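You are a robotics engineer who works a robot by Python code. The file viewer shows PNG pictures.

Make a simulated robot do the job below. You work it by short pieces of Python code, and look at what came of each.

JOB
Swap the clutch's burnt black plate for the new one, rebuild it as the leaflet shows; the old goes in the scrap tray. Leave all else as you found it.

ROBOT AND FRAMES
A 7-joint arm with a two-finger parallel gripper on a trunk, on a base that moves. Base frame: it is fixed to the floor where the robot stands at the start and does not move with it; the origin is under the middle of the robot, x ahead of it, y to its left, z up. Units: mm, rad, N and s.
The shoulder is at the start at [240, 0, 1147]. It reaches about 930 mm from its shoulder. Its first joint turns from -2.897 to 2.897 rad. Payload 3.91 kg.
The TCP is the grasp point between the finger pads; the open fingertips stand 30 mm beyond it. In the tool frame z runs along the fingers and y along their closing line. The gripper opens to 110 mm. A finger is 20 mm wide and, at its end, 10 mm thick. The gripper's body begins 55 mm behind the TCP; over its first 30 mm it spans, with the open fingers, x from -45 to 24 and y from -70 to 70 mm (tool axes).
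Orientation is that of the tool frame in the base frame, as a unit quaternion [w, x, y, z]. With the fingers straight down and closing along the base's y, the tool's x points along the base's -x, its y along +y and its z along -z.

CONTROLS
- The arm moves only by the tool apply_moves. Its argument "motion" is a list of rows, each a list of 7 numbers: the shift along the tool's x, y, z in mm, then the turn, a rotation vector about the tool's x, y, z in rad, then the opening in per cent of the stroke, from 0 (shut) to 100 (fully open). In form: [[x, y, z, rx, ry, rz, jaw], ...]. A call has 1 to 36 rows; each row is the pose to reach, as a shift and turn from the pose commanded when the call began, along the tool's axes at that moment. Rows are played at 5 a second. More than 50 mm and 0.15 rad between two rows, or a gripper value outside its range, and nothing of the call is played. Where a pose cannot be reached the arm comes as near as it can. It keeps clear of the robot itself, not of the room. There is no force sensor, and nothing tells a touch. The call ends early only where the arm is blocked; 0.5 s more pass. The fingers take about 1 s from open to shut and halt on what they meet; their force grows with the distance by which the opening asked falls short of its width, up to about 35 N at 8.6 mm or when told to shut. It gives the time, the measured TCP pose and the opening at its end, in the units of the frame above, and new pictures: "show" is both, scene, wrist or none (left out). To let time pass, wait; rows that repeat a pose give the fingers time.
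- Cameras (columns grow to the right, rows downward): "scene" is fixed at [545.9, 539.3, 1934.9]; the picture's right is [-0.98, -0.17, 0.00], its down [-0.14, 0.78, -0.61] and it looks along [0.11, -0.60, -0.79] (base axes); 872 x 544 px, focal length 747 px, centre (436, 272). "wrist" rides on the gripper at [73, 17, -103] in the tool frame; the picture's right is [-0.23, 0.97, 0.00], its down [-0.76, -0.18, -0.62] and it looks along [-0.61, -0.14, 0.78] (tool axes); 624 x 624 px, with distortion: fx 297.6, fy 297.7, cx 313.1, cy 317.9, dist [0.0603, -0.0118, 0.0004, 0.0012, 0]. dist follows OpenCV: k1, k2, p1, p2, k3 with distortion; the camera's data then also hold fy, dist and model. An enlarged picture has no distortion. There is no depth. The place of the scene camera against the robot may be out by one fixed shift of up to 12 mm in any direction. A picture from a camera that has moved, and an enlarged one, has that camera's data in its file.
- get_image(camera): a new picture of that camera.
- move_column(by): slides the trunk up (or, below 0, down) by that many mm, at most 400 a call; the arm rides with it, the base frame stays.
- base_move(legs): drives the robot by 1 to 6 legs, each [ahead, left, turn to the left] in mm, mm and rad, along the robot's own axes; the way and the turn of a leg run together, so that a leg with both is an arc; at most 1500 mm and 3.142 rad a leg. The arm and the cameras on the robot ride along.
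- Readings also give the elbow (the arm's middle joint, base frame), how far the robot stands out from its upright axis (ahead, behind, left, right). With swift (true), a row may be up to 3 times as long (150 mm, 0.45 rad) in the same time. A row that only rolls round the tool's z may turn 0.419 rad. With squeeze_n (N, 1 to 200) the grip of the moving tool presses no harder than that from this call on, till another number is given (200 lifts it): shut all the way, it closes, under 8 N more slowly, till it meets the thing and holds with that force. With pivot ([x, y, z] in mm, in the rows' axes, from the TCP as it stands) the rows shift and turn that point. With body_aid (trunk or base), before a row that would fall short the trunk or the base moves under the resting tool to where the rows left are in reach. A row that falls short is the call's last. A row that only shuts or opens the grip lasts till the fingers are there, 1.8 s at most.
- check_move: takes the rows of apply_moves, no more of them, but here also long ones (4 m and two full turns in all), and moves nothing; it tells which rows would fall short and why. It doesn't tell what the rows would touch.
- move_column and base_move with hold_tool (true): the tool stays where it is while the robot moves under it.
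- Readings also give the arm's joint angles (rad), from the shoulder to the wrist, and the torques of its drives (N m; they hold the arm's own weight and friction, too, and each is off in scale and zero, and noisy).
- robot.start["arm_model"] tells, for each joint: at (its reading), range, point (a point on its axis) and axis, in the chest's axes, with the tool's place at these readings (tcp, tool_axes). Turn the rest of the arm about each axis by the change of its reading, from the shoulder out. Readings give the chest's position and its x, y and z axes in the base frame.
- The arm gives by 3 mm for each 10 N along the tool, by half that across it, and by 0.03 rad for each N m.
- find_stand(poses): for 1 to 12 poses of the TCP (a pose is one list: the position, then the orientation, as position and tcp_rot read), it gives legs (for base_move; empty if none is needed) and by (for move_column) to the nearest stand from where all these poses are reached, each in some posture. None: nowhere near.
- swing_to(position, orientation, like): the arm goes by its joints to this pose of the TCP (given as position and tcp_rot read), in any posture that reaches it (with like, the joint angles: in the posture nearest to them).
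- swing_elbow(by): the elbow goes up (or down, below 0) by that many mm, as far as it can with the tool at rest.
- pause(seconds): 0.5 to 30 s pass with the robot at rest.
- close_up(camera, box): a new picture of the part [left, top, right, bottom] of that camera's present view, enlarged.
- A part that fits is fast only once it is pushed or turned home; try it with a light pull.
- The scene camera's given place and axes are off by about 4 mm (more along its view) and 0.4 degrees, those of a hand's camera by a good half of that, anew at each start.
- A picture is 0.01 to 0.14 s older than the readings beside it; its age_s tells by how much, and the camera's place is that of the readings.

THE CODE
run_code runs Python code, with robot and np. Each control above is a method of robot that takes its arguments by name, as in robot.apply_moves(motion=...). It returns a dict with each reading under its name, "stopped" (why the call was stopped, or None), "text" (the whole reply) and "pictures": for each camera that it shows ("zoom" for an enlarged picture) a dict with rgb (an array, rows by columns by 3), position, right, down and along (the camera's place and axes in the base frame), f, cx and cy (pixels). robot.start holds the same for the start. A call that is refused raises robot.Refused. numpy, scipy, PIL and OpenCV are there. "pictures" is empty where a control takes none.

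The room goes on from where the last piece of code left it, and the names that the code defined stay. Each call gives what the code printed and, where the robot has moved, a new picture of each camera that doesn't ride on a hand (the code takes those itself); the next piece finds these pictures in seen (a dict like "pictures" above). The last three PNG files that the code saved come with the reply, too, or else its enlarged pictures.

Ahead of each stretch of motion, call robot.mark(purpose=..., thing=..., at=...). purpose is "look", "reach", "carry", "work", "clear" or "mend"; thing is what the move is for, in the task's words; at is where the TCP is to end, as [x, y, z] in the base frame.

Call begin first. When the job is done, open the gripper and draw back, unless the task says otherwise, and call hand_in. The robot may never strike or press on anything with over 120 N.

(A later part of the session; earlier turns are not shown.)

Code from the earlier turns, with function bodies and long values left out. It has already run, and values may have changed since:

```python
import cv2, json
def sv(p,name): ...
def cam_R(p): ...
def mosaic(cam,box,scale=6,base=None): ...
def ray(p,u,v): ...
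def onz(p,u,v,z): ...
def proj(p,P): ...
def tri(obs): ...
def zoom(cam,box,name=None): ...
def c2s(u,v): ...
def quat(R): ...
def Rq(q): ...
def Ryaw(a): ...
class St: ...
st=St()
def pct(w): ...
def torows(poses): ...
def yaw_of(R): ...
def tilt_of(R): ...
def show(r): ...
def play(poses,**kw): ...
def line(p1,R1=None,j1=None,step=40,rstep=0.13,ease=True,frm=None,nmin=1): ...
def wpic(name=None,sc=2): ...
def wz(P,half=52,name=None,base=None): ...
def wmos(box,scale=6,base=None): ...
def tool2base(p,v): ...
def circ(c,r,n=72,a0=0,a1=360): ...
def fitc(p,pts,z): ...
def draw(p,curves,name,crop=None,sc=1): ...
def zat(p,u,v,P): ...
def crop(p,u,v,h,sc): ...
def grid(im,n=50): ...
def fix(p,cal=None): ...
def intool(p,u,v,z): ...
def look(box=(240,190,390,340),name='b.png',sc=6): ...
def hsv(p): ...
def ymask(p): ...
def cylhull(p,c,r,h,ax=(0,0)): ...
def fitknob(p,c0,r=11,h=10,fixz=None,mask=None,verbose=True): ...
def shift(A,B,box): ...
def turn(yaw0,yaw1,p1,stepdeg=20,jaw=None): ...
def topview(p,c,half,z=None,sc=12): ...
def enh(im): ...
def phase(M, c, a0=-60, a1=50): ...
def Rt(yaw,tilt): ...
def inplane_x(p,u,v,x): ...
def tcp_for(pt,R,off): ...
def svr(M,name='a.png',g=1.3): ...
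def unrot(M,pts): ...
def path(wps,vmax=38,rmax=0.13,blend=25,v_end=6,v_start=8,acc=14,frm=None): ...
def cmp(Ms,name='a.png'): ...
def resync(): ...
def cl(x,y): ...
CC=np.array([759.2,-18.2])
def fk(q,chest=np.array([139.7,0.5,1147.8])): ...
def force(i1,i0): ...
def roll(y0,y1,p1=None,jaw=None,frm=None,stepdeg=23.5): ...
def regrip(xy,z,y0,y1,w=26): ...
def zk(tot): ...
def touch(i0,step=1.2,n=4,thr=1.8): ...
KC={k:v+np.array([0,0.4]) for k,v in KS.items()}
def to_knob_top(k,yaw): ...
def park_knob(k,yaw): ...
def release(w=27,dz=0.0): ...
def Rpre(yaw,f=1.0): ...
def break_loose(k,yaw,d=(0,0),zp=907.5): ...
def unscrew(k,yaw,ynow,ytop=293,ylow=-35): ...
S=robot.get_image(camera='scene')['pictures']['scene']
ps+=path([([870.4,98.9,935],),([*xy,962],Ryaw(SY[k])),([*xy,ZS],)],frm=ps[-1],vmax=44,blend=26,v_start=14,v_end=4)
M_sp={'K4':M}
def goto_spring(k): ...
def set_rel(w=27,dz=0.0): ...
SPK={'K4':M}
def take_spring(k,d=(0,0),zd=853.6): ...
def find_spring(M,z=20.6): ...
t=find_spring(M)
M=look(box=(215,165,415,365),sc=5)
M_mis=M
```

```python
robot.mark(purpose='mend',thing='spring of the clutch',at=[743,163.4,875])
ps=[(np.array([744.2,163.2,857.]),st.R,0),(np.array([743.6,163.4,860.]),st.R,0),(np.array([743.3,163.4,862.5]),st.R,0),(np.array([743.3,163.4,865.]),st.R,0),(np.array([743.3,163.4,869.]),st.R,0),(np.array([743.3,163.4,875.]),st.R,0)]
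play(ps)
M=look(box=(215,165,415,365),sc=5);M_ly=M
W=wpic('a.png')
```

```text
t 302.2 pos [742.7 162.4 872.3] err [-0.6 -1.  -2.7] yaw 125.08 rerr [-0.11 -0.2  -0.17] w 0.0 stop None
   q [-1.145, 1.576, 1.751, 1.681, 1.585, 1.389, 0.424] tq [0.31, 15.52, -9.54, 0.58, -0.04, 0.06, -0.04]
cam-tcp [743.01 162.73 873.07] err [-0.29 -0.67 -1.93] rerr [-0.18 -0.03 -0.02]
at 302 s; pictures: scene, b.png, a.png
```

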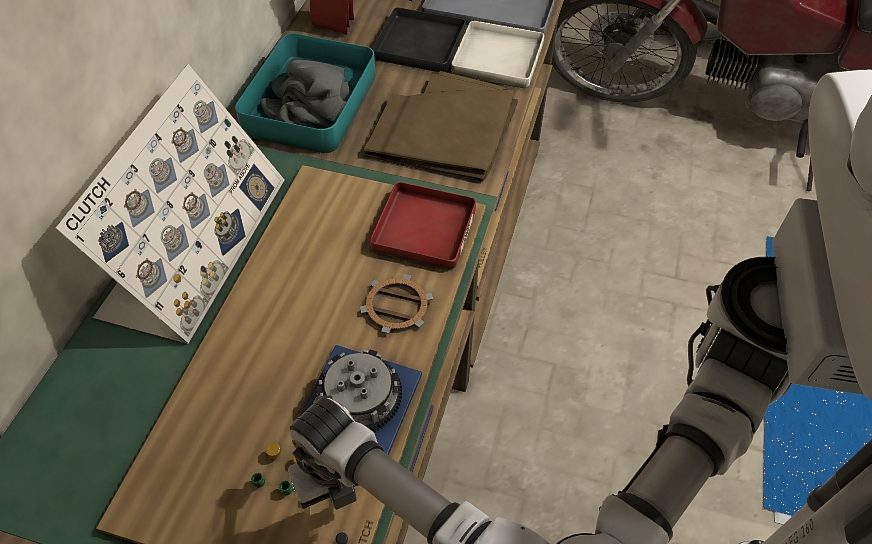

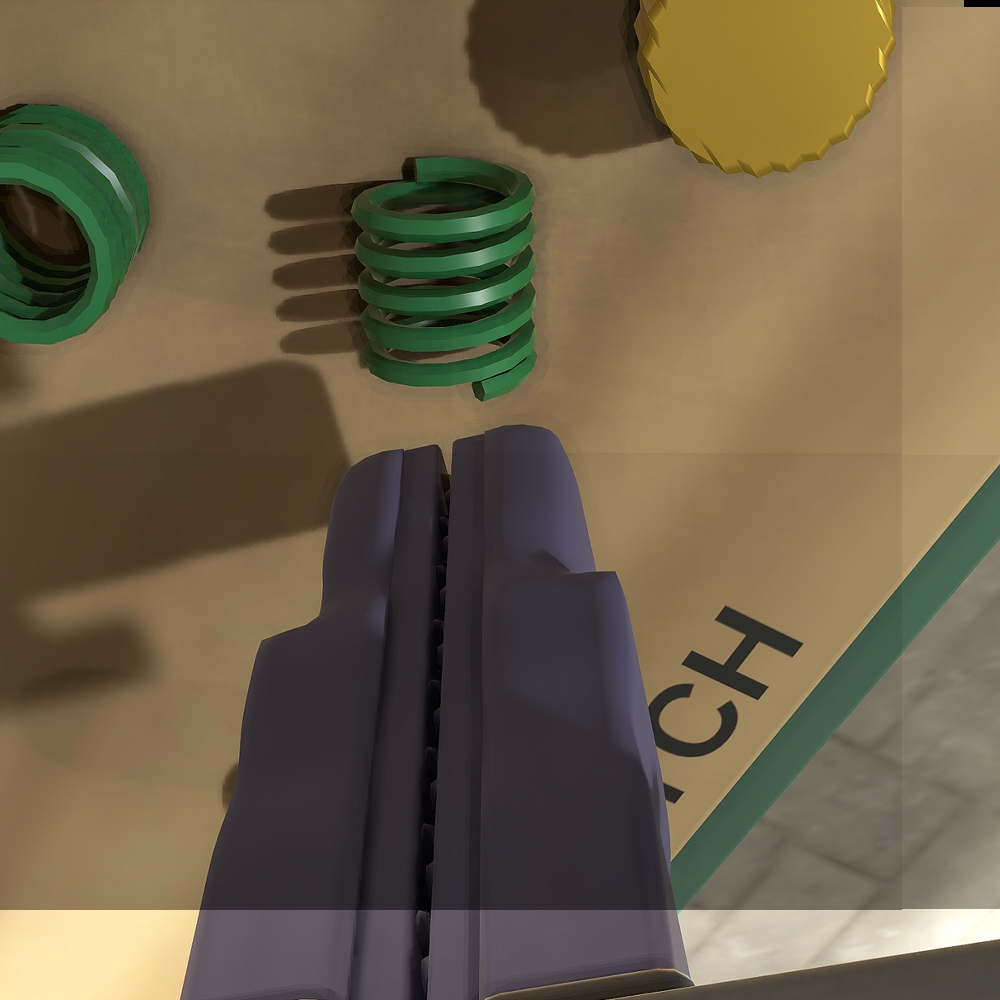

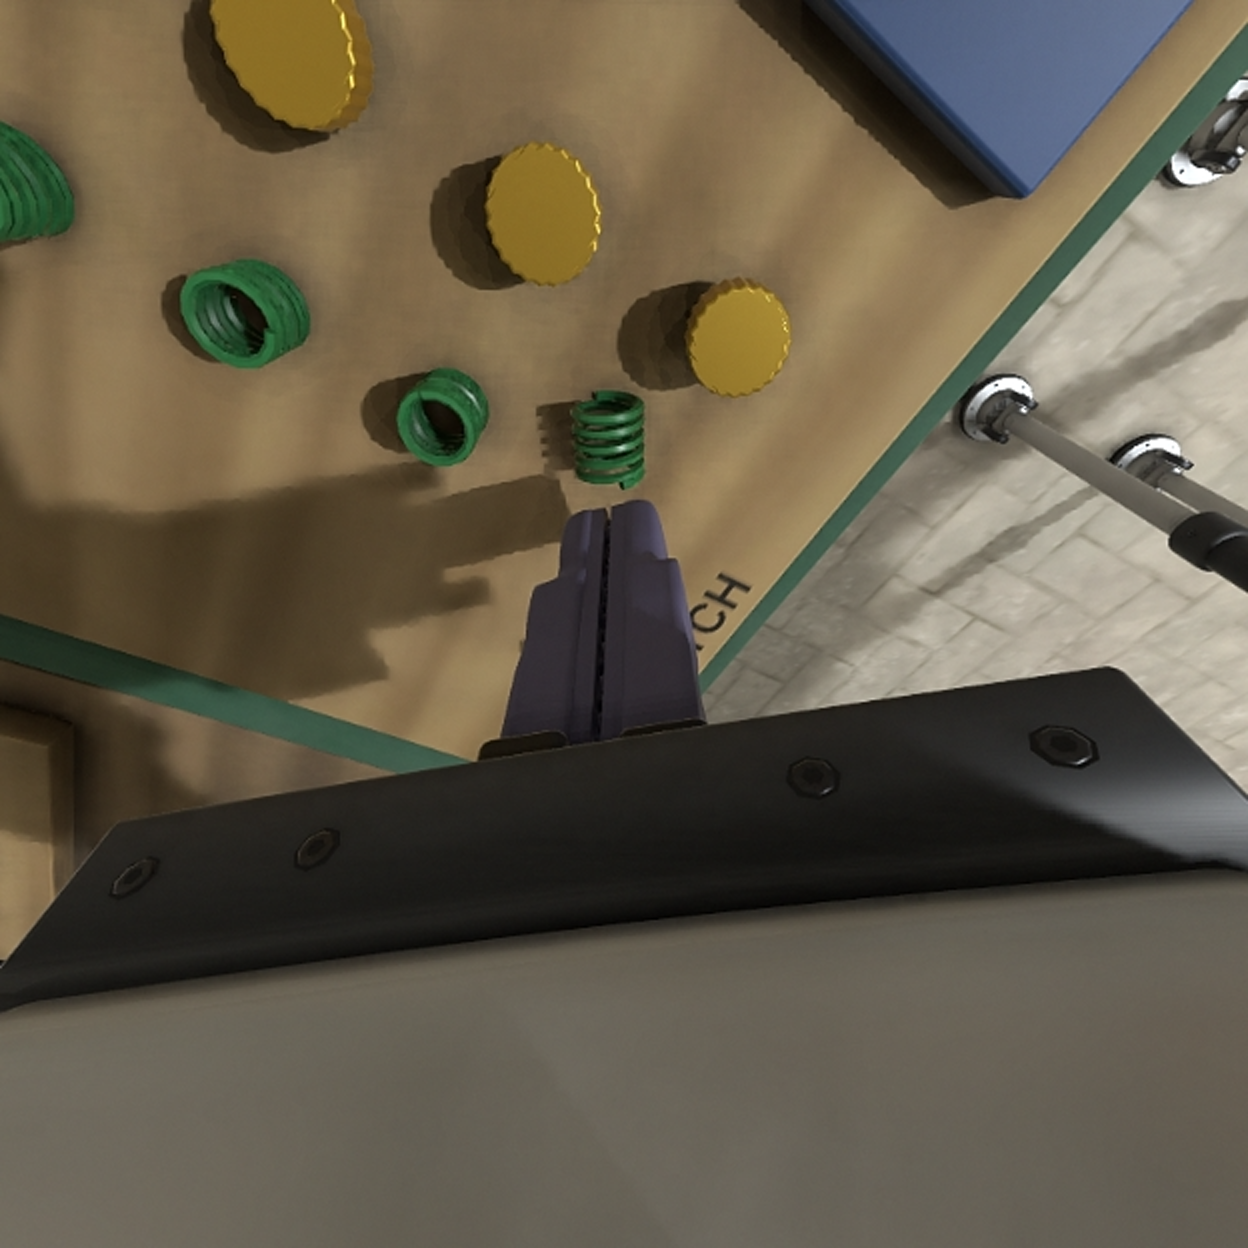

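```python
def helix(c,ax,r=9.0,L=20,n=24):
    ax=np.array(ax,float);ax/=np.linalg.norm(ax);u=np.cross(ax,[0,0,1.]) if abs(ax[2])<0.9 else np.cross(ax,[0,1.,0]);u/=np.linalg.norm(u);v=np.cross(ax,u)
    a=np.linspace(0,2*np.pi,n,endpoint=False)
    ring=r*(np.outer(np.cos(a),u)+np.outer(np.sin(a),v))
    return [c+ring+ax*L/2,c+ring-ax*L/2,np.array([c+ax*t for t in np.linspace(-L/2,L/2,8)])]
zc=822.3
for MM,pts in [(M_ly,[(352,215),(533,195),(365,355),(537,355)]),(M_mis,[(335,262),(529,243),(350,412),(534,408)])]:
    P=np.array([onz(MM,u,v,zc) for u,v in pts]);print(P.round(1))
    a=(P[0]+P[1])/2;b=(P[2]+P[3])/2;d=a-b;print(np.linalg.norm(P[0]-P[1]),np.degrees(np.arctan2(d[1],d[0])),(a+b)/2)
LYc=np.array([753.2,148.2,zc]);LYa=np.radians(-54.75)
draw(M_ly,helix(LYc,[np.cos(LYa),np.sin(LYa),0],n=48),'a.png')
```

```text
[[762.9 144.7 822.3]
 [746.9 136.2 822.3]
 [756.9 158.  822.3]
 [740.1 151.2 822.3]]
18.08724590105169 -65.69787355313942 [751.71451739 147.52728852 822.3       ]
[[764.  146.4 822.3]
 [747.8 137.9 822.3]
 [757.8 160.2 822.3]
 [740.9 152.9 822.3]]
18.32509923411729 -65.64545779360256 [752.62634864 149.33837712 822.3       ]
at 302 s; pictures: a.png
```

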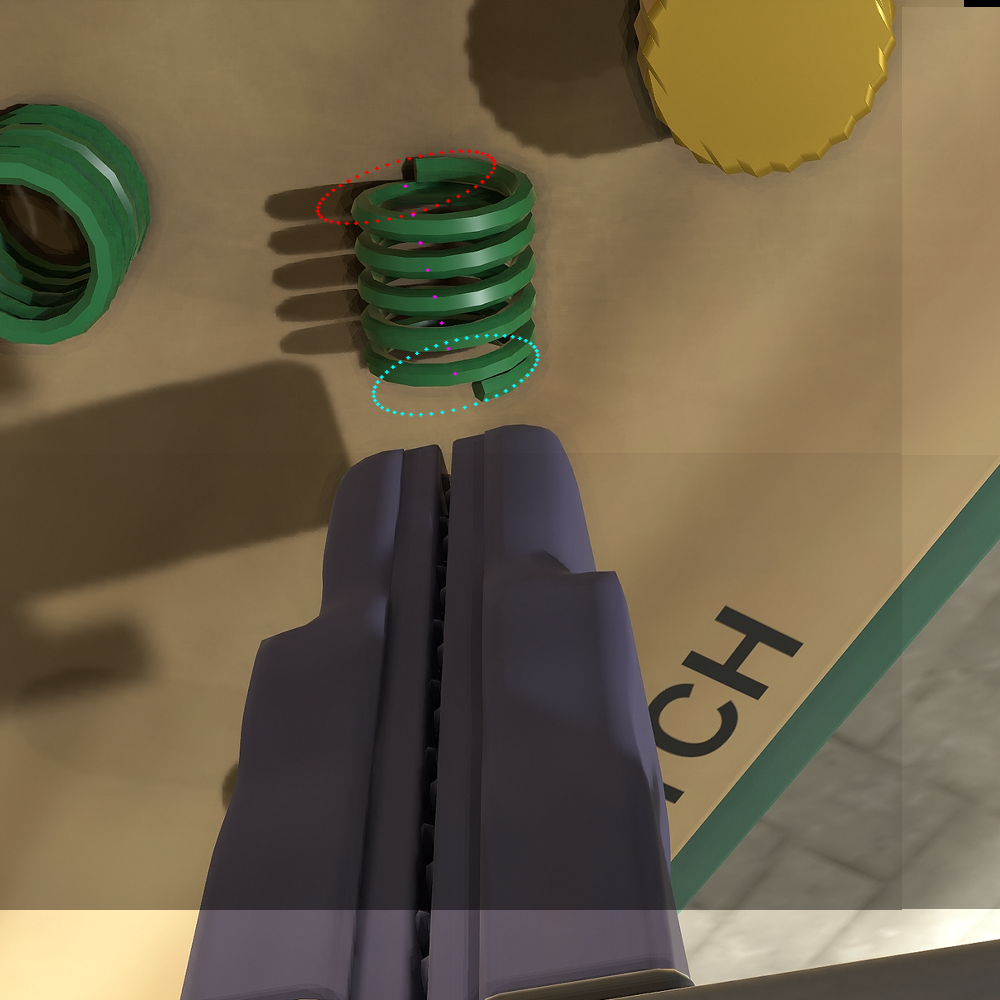

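```python
LYc=np.array([752.0,148.0,zc]);LYa=-65.7
YP=170.25;ZP=909.0
p0=st.p.copy()
robot.mark(purpose='reach',thing='pressure plate of the clutch',at=[*map(float,CC),ZP])
ps=path([([p0[0],p0[1],935],),([*CC,962],Ryaw(YP),pct(34)),([*CC,ZP],)],vmax=44,rmax=0.145,blend=24,v_start=10,v_end=4)
play(ps,squeeze_n=200)
M=look(box=(215,165,415,365),sc=5);M_boss=M
draw(M,[circ([*CC,888.6],12.3),circ([*CC,888.6],6)]+[circ([*KC[k],893],5.5) for k in KC],'c.png')
print([onz(S,u,v,814).round() for u,v in [(300,167),(97,527),(487,205)]])
```

```text
t 305.0 pos [757.6 -19.5 907.1] err [-1.6 -1.3 -1.9] yaw 170.24 rerr [-0.01 -0.11 -0.01] w 33.9 stop None
   q [-0.82, 1.632, 1.717, 1.733, 1.534, 1.415, -0.737] tq [1.28, 14.66, -9.62, -0.48, 0.0, 0.07, -0.1]
cam-tcp [758.1  -18.78 906.82] err [-1.1  -0.58 -2.18] rerr [-0.01 -0.06  0.19]
[array([1030., -543.,  814.]), array([1113.,  250.,  814.]), array([ 624., -503.,  814.])]
at 305 s; pictures: scene, b.png, c.png
```

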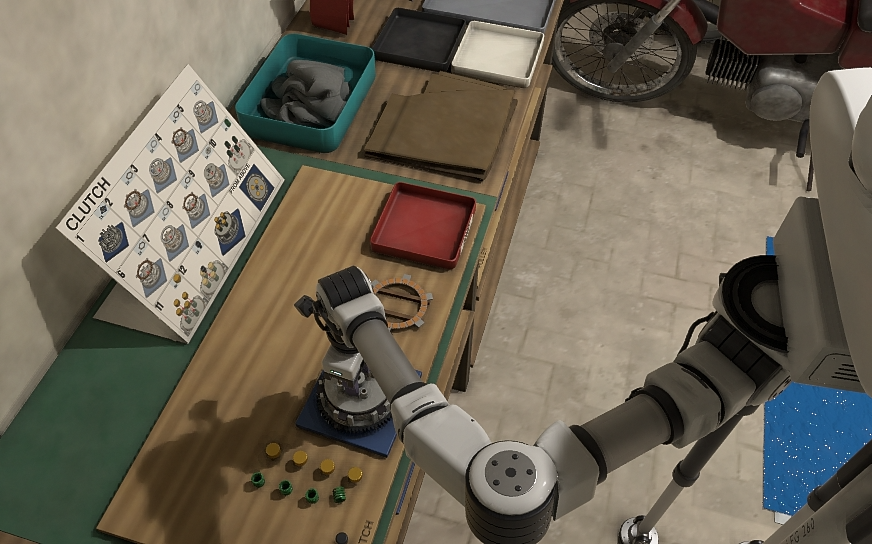

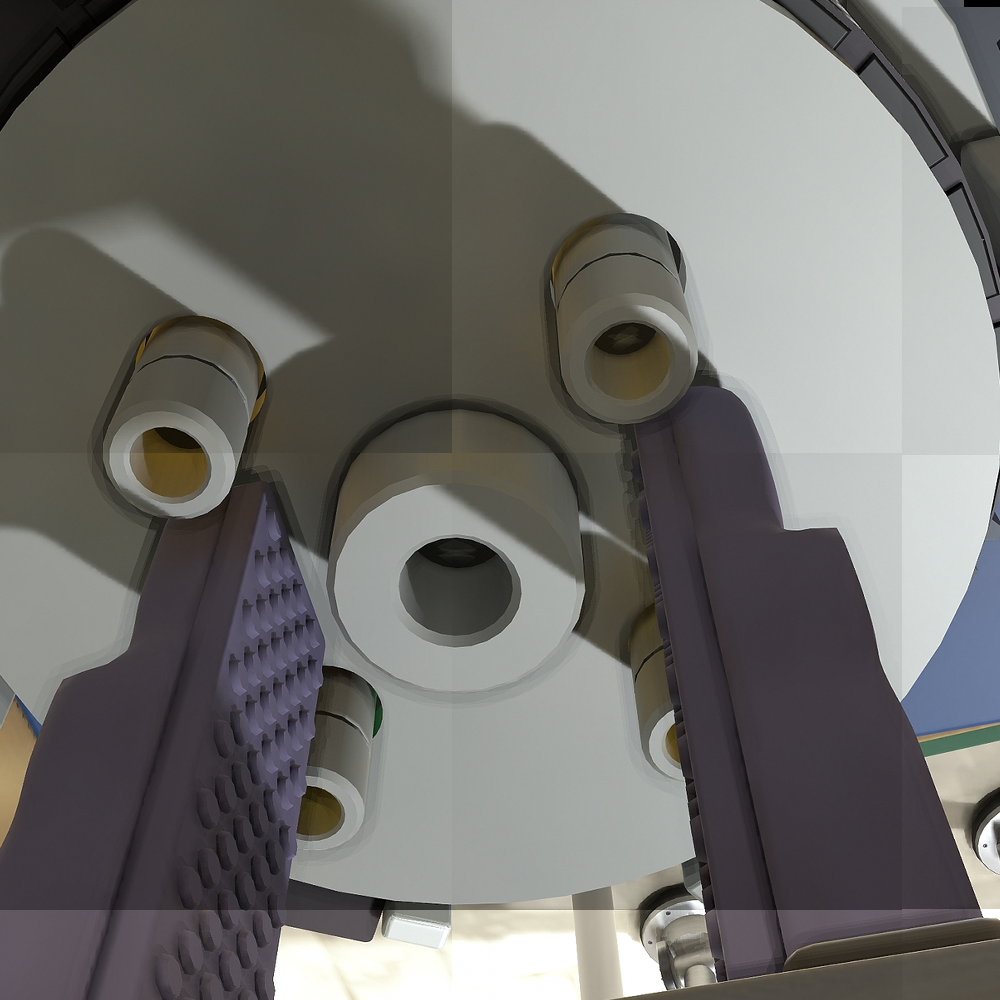

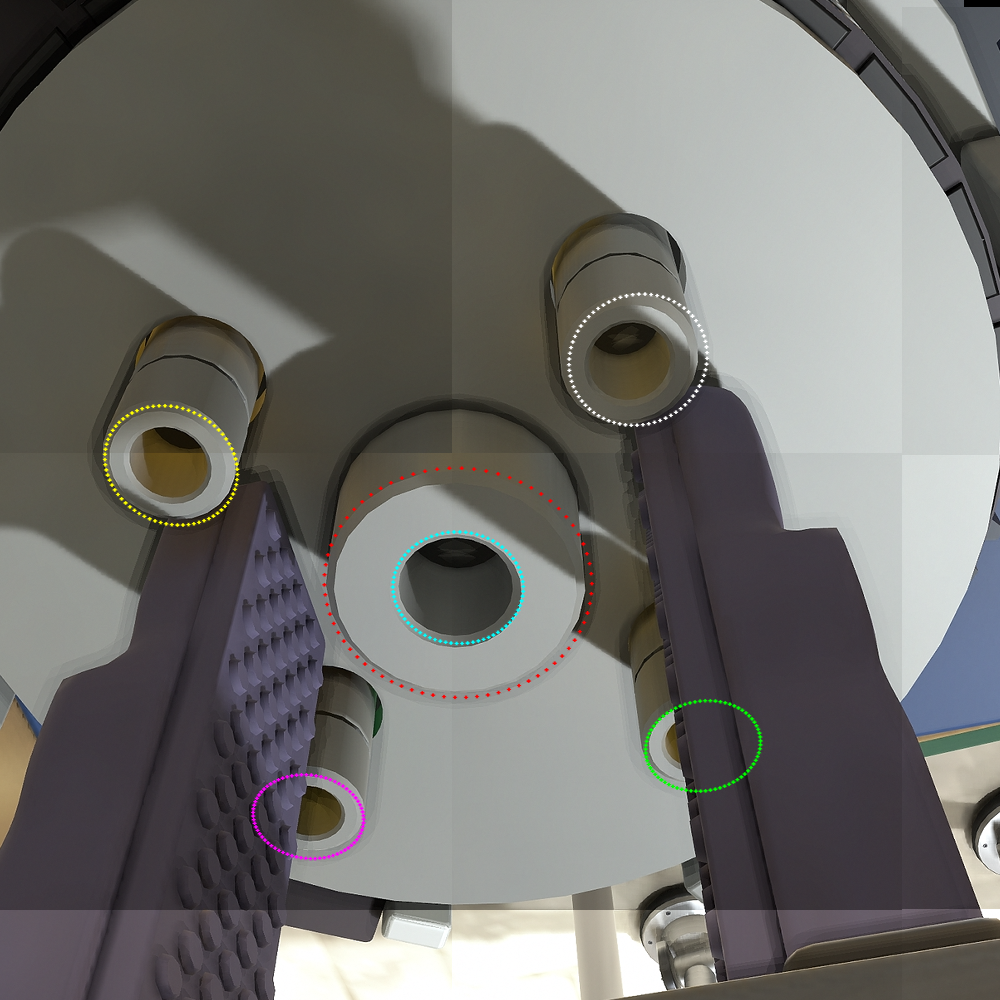

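```python
PG=st.p.copy()+[0.3,0,0]
play([(PG,st.R,0)])
A=look(box=(215,165,415,365),sc=5,name=None);M_pg=A
i0=len(st.log)-1
robot.mark(purpose='carry',thing='pressure plate of the clutch',at=[910,-70,853])
play([(PG+[0,0,d],st.R,0) for d in (3,7,12,17,22,27,33)])
print(force(-1,i0))
M=look(box=(165,115,465,415),sc=3.5);M_pl=M
W=wpic('a.png')
```

```text
t 306.0 pos [757.8 -17.4 907.1] err [-1.7  0.8 -1.9] yaw 170.24 rerr [ 0.    0.   -0.01] w 23.4 stop None
   q [-0.822, 1.632, 1.717, 1.735, 1.534, 1.415, -0.735] tq [1.15, 14.9, -9.79, -0.09, 0.0, -0.09, -0.06]
cam-tcp [758.02 -19.25 907.39] err [-1.48 -1.05 -1.61] rerr [-0.07 -0.06  0.15]
t 307.9 pos [758.9 -18.5 943. ] err [-0.6 -0.3  1. ] yaw 170.24 rerr [ 0.    0.   -0.01] w 23.4 stop None
   q [-0.827, 1.676, 1.669, 1.735, 1.482, 1.456, -0.728] tq [0.65, 15.24, -9.99, -0.64, 0.02, 0.02, -0.02]
(array([-0.1,  0.6,  0.9]), array([-0.17, -0.07,  0.01, -0.38, -0.06, -0.01,  0.04]))
cam-tcp [759.14 -18.37 942.23] err [-0.36 -0.17  0.23] rerr [-0.   -0.06  0.11]
at 308 s; pictures: scene, b.png, a.png
```

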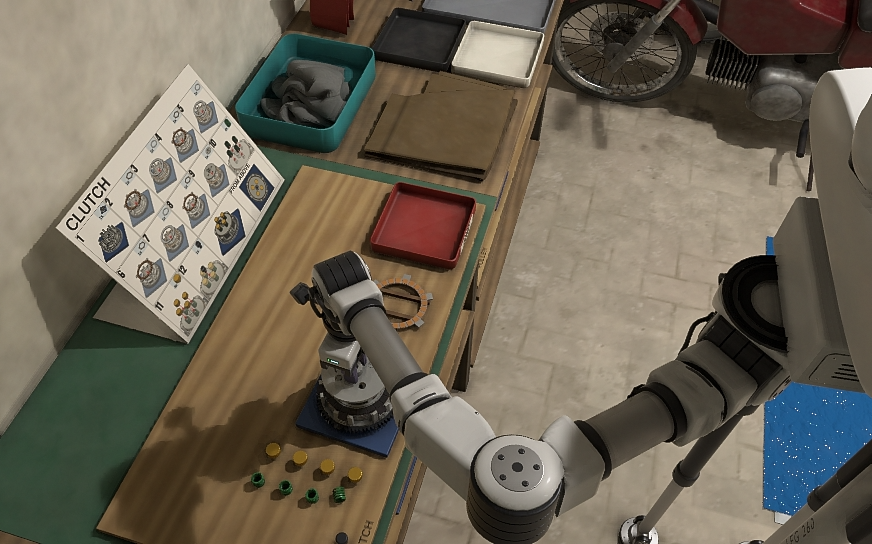

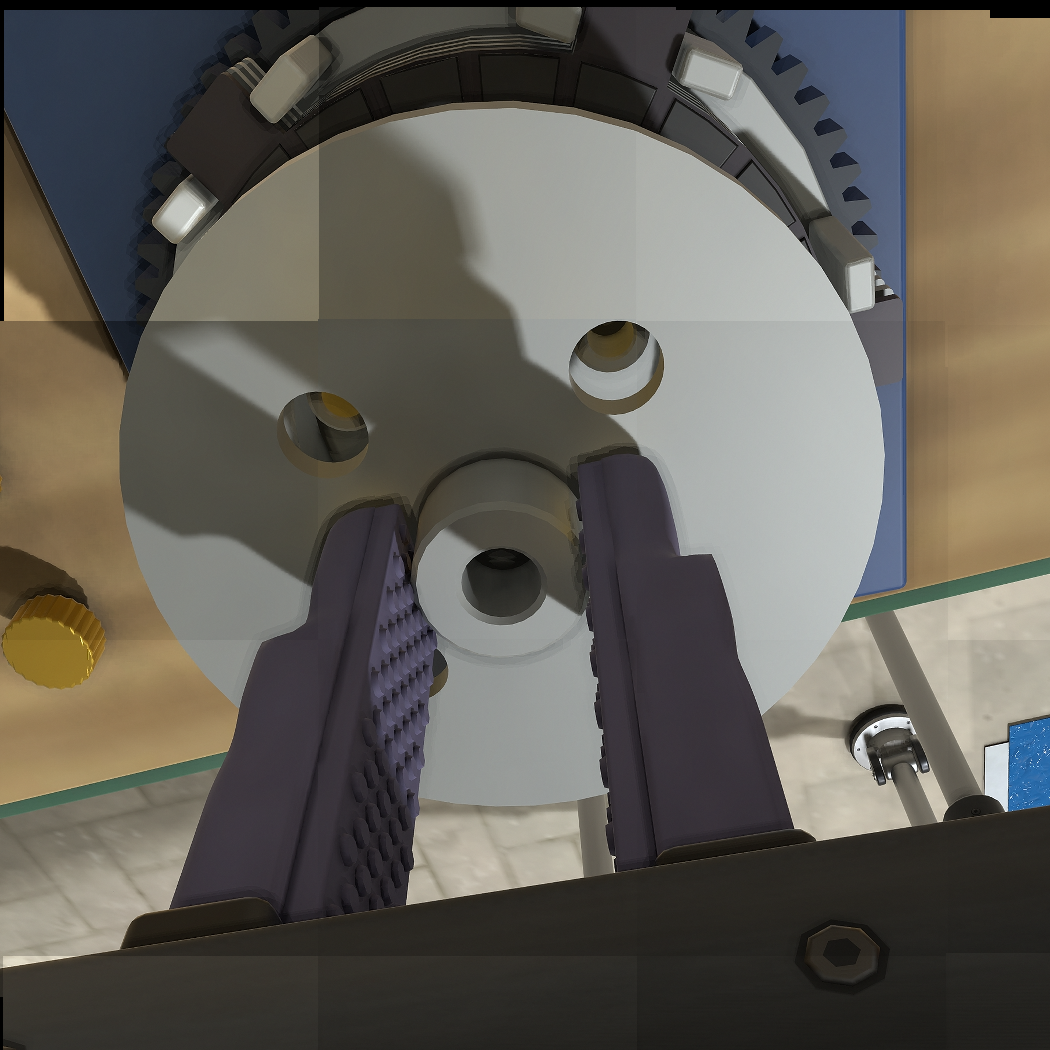

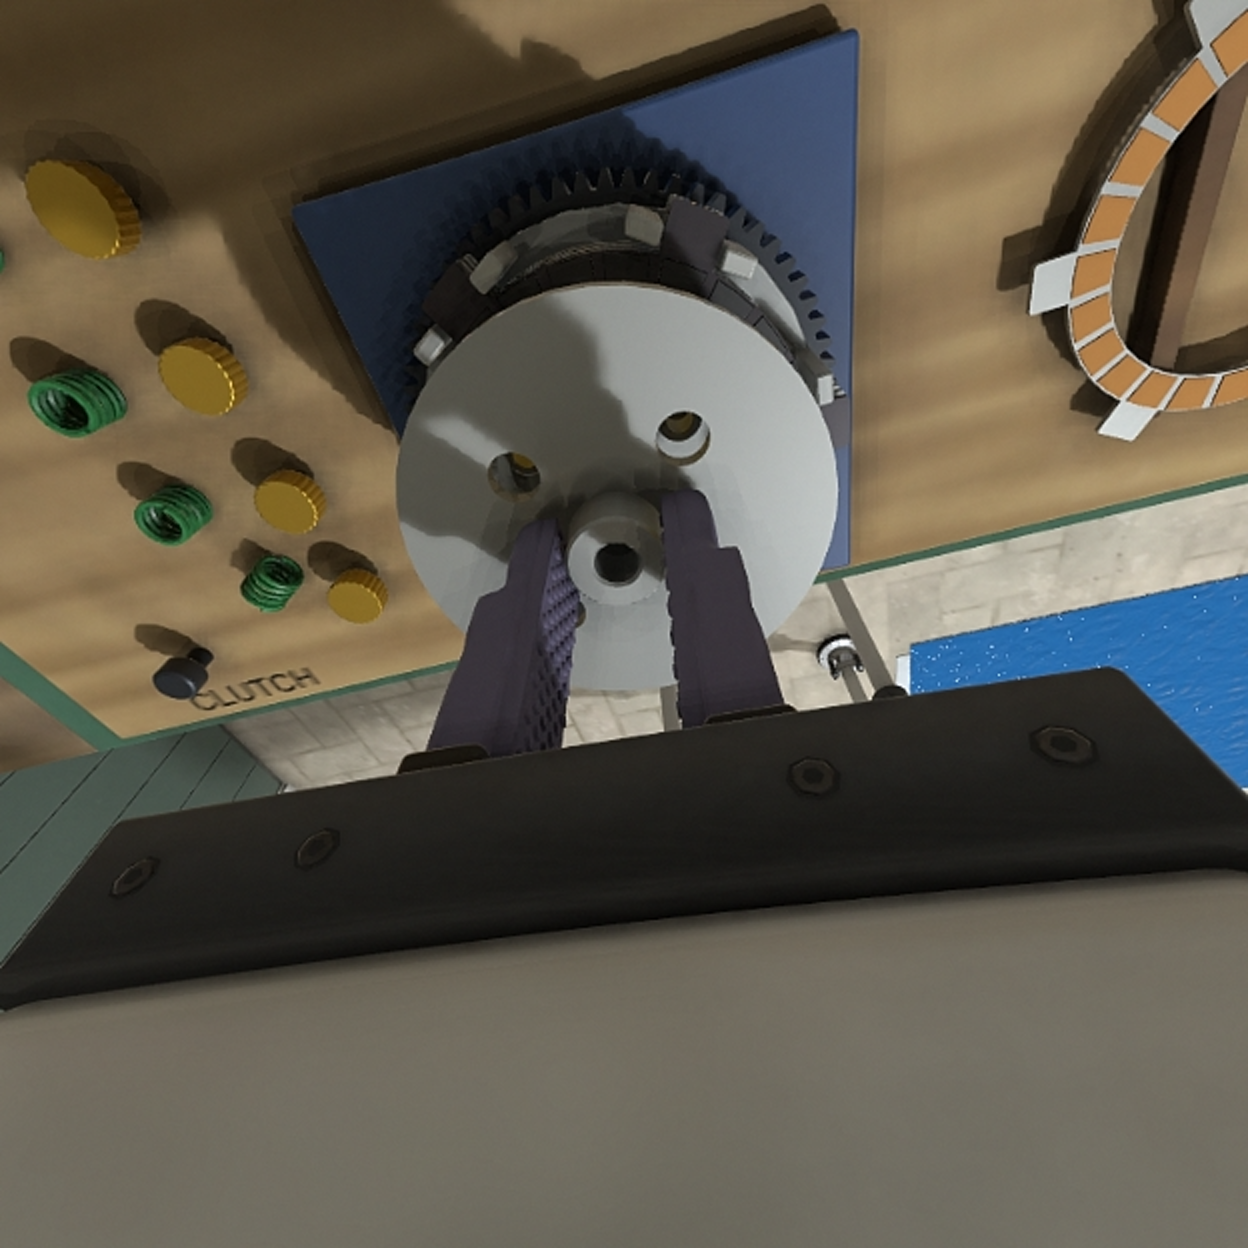

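```python
Wf=fix(W);W_pl=Wf
c1,c2=onz(Wf,294/2,208/2,826),onz(Wf,857/2,32/2,826);print(c1,c2)
PP=np.array([915,-45.])
e=(c2-c1)[:2];e/=np.linalg.norm(e);print('dist to base edge',abs(np.cross(e,PP-c1[:2])))
assert abs(np.cross(e,PP-c1[:2]))>68
robot.mark(purpose='carry',thing='pressure plate of the clutch',at=[*map(float,PP),851])
ps=path([([PG[0]+5,PG[1],955],),([*PP,945],),([*PP,858],)],vmax=36,blend=30,v_start=8,v_end=4)
play(ps)
M=look(box=(165,115,465,415),sc=3.5)
W=wpic('a.png')
```

```text
[850.05016333  44.836839   826.        ] [ 822.87608708 -109.59888709  826.        ]
dist to base edge 79.53541442980092
t 310.2 pos [915.1 -46.1 859. ] err [ 0.1 -1.1  1. ] yaw 170.13 rerr [-0.01 -0.11 -0.12] w 23.4 stop None
   q [-0.37, 1.51, 1.738, 0.881, 1.511, 1.4, -0.34] tq [0.91, 20.88, -7.19, -0.59, 0.04, -0.08, -0.07]
cam-tcp [914.37 -44.7  856.66] err [-0.63  0.3  -1.34] rerr [ 0.02 -0.04  0.16]
at 310 s; pictures: scene, b.png, a.png
```

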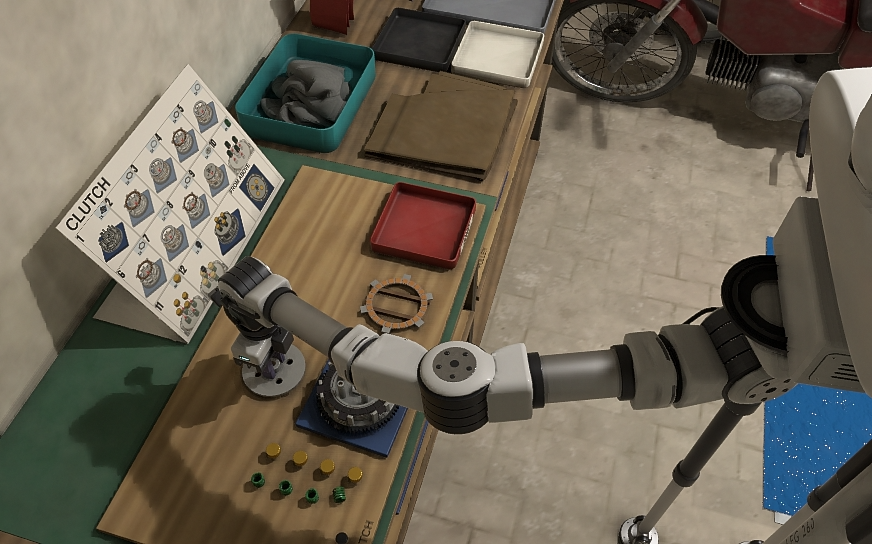

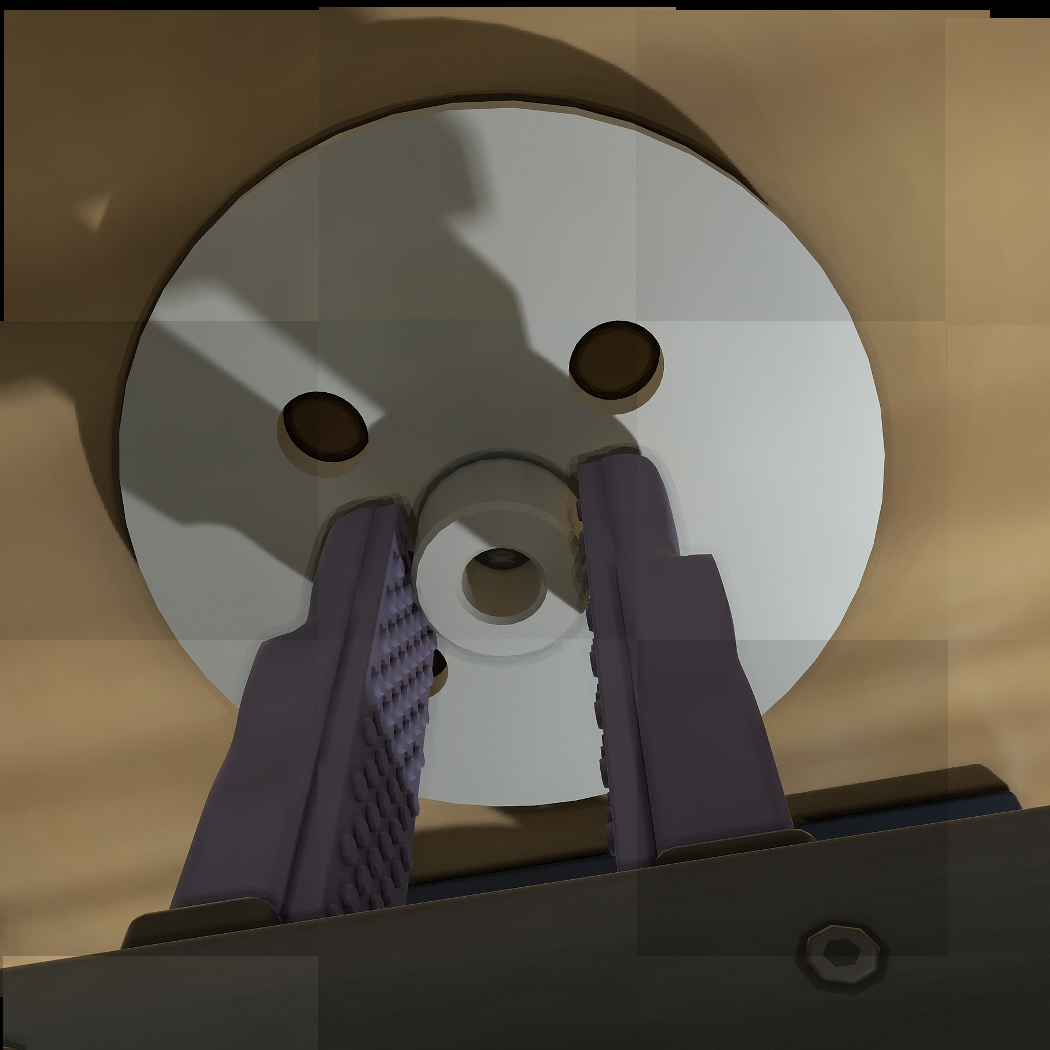

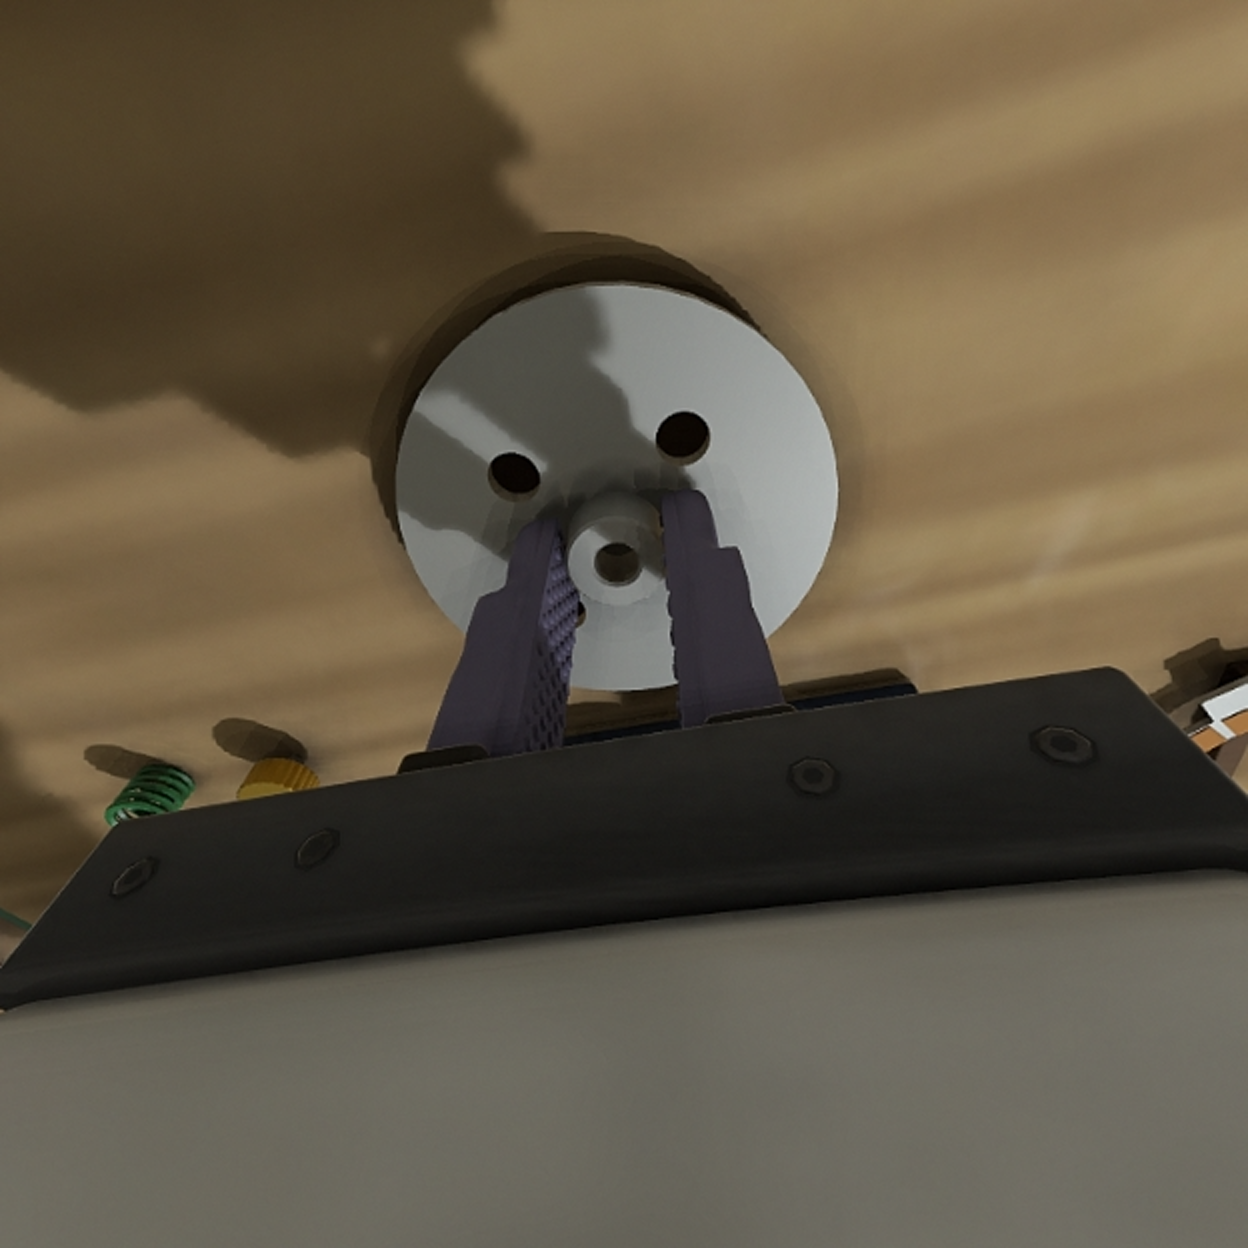

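```python
M_pp0=M
i0=len(st.log)-1
play(line([*PP,850.0],step=3,ease=False))
F=force(-1,i0)[0];print(F)
M=look(box=(165,115,465,415),sc=3.5);M_pp1=M
Z=zoom('scene',[290,335,435,430],'c.png')
```

```text
t 311.0 pos [914.8 -46.8 851.6] err [-0.2 -1.8  1.6] yaw 170.24 rerr [-0.01 -0.11 -0.01] w 23.4 stop None
   q [-0.365, 1.497, 1.744, 0.869, 1.515, 1.391, -0.337] tq [0.8, 19.02, -6.21, -0.58, 0.07, -0.13, 0.01]
[ 0.3  0.1 -3.3]
cam-tcp [915.68 -46.51 850.66] err [ 0.68 -1.51  0.66] rerr [-0.1  -0.07  0.08]
at 311 s; pictures: scene, b.png, c.png
```

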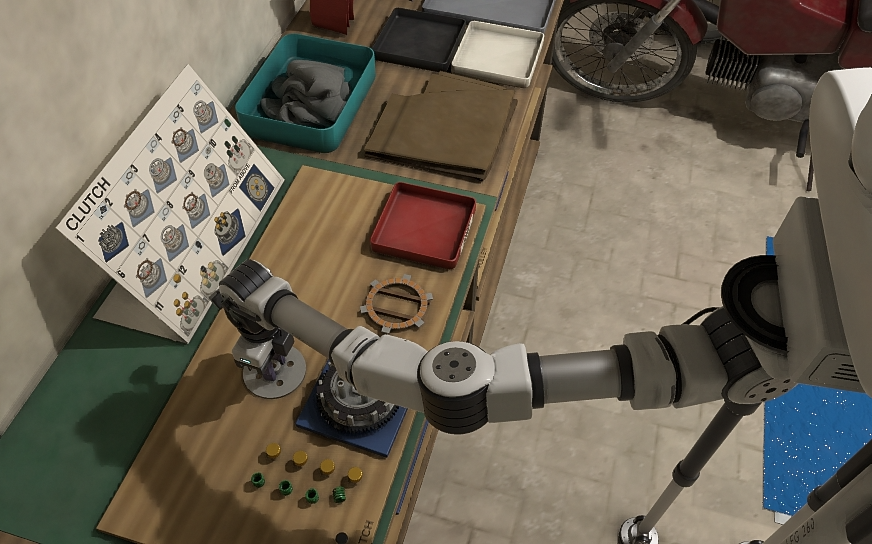

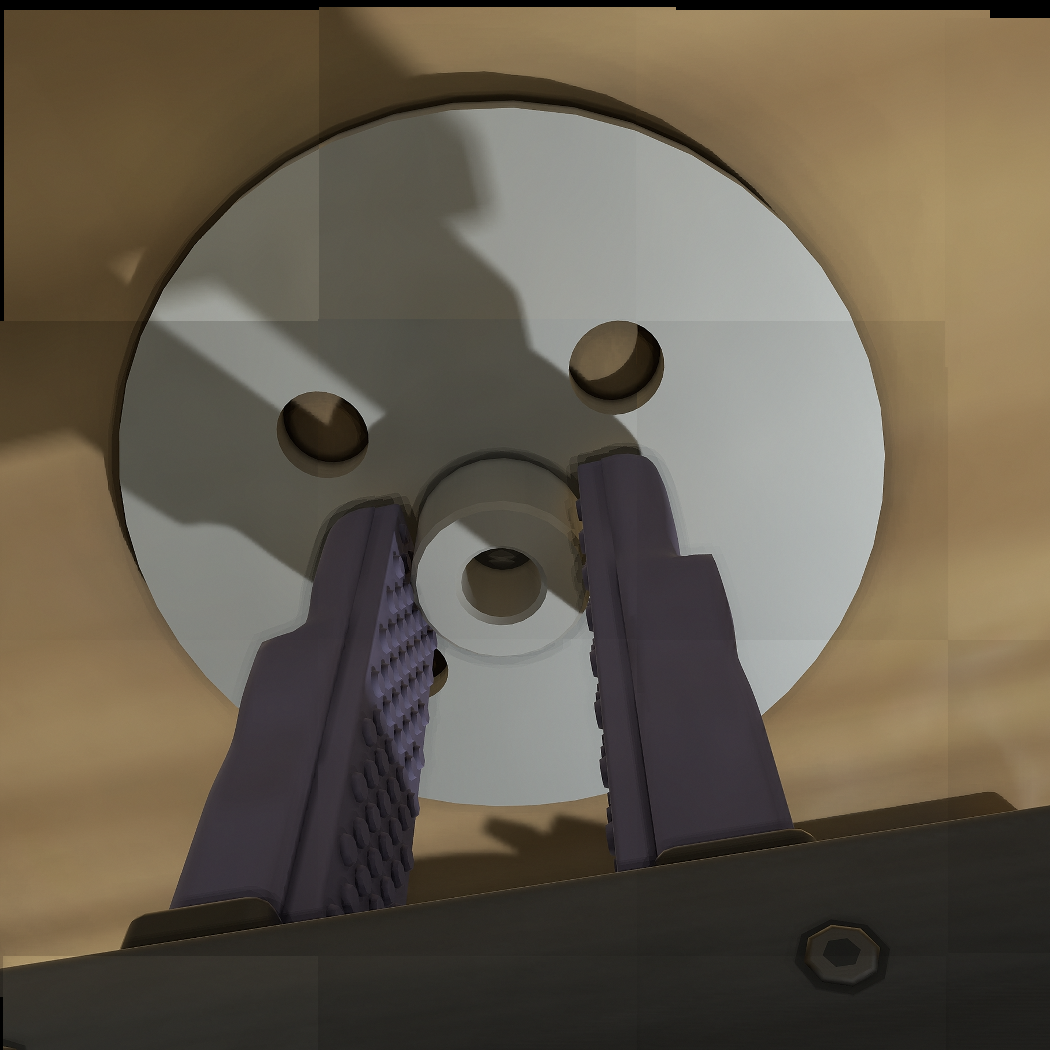

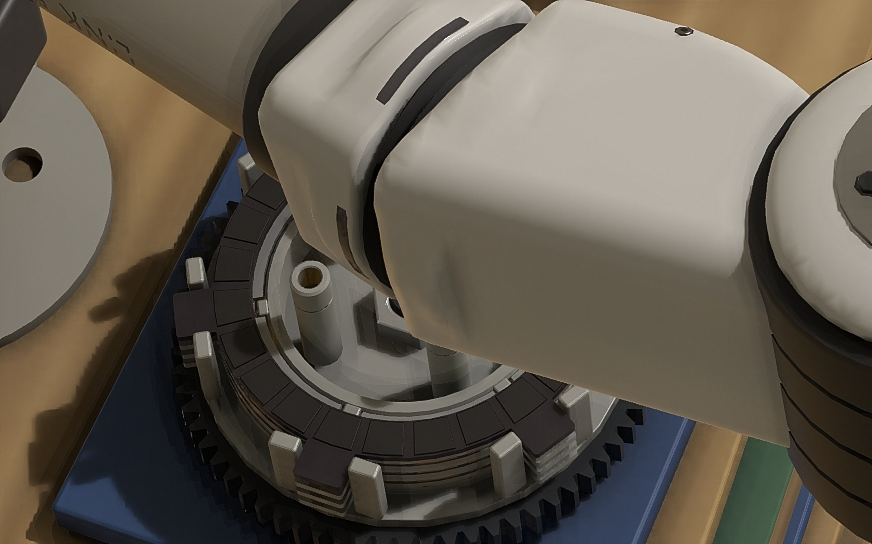

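```python
PPG=np.array([*PP,850.6])
robot.mark(purpose='clear',thing='pressure plate of the clutch',at=[*map(float,PP),890])
play([(PPG,st.R,st.jaw),(PPG,st.R,pct(33))])
M_pp2=look(box=(165,115,465,415),sc=3.5,name=None)
YR=80.25
g=cl(49.5,0)
robot.mark(purpose='reach',thing='burnt black plate',at=[*map(float,g),901])
ps=[(PPG+[0,0,6],st.R,st.jaw),(PPG+[0,0,18],st.R,st.jaw)]
ps+=path([([*PP,925],Ryaw(150)),([*g,945],Ryaw(YR),pct(20)),([*g,913],)],frm=ps[-1],vmax=44,rmax=0.145,blend=22,v_start=16,v_end=5)
play(ps)
M=look(box=(215,165,465,365),sc=5);M_r0=M
W=wpic('a.png');W_r0=fix(W)
Z=zoom('scene',[290,335,435,430],'c.png')
```

```text
t 311.9 pos [914.7 -45.8 849.8] err [-0.3 -0.8 -0.8] yaw 170.24 rerr [-0.01 -0.11 -0.01] w 33.2 stop None
   q [-0.365, 1.496, 1.744, 0.869, 1.515, 1.391, -0.337] tq [0.44, 20.76, -6.99, -0.08, 0.01, -0.04, -0.05]
cam-tcp [914.42 -45.09 849.4 ] err [-0.58 -0.09 -1.2 ] rerr [-0.03  0.02  0.08]
t 315.7 pos [807.8 -26.7 913.4] err [-0.19 -0.12  0.4 ] yaw 80.02 rerr [-0.26 -0.22 -0.23] w 20.6 stop None
   q [-0.717, 1.588, 1.676, 1.532, 1.552, 1.461, 0.932] tq [0.34, 16.65, -9.65, 0.14, -0.04, 0.02, -0.1]
cam-tcp [807.39 -26.99 913.88] err [-0.59 -0.4   0.88] rerr [-0.21 -0.26 -0.21]
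at 316 s; pictures: scene, b.png, a.png, c.png
```

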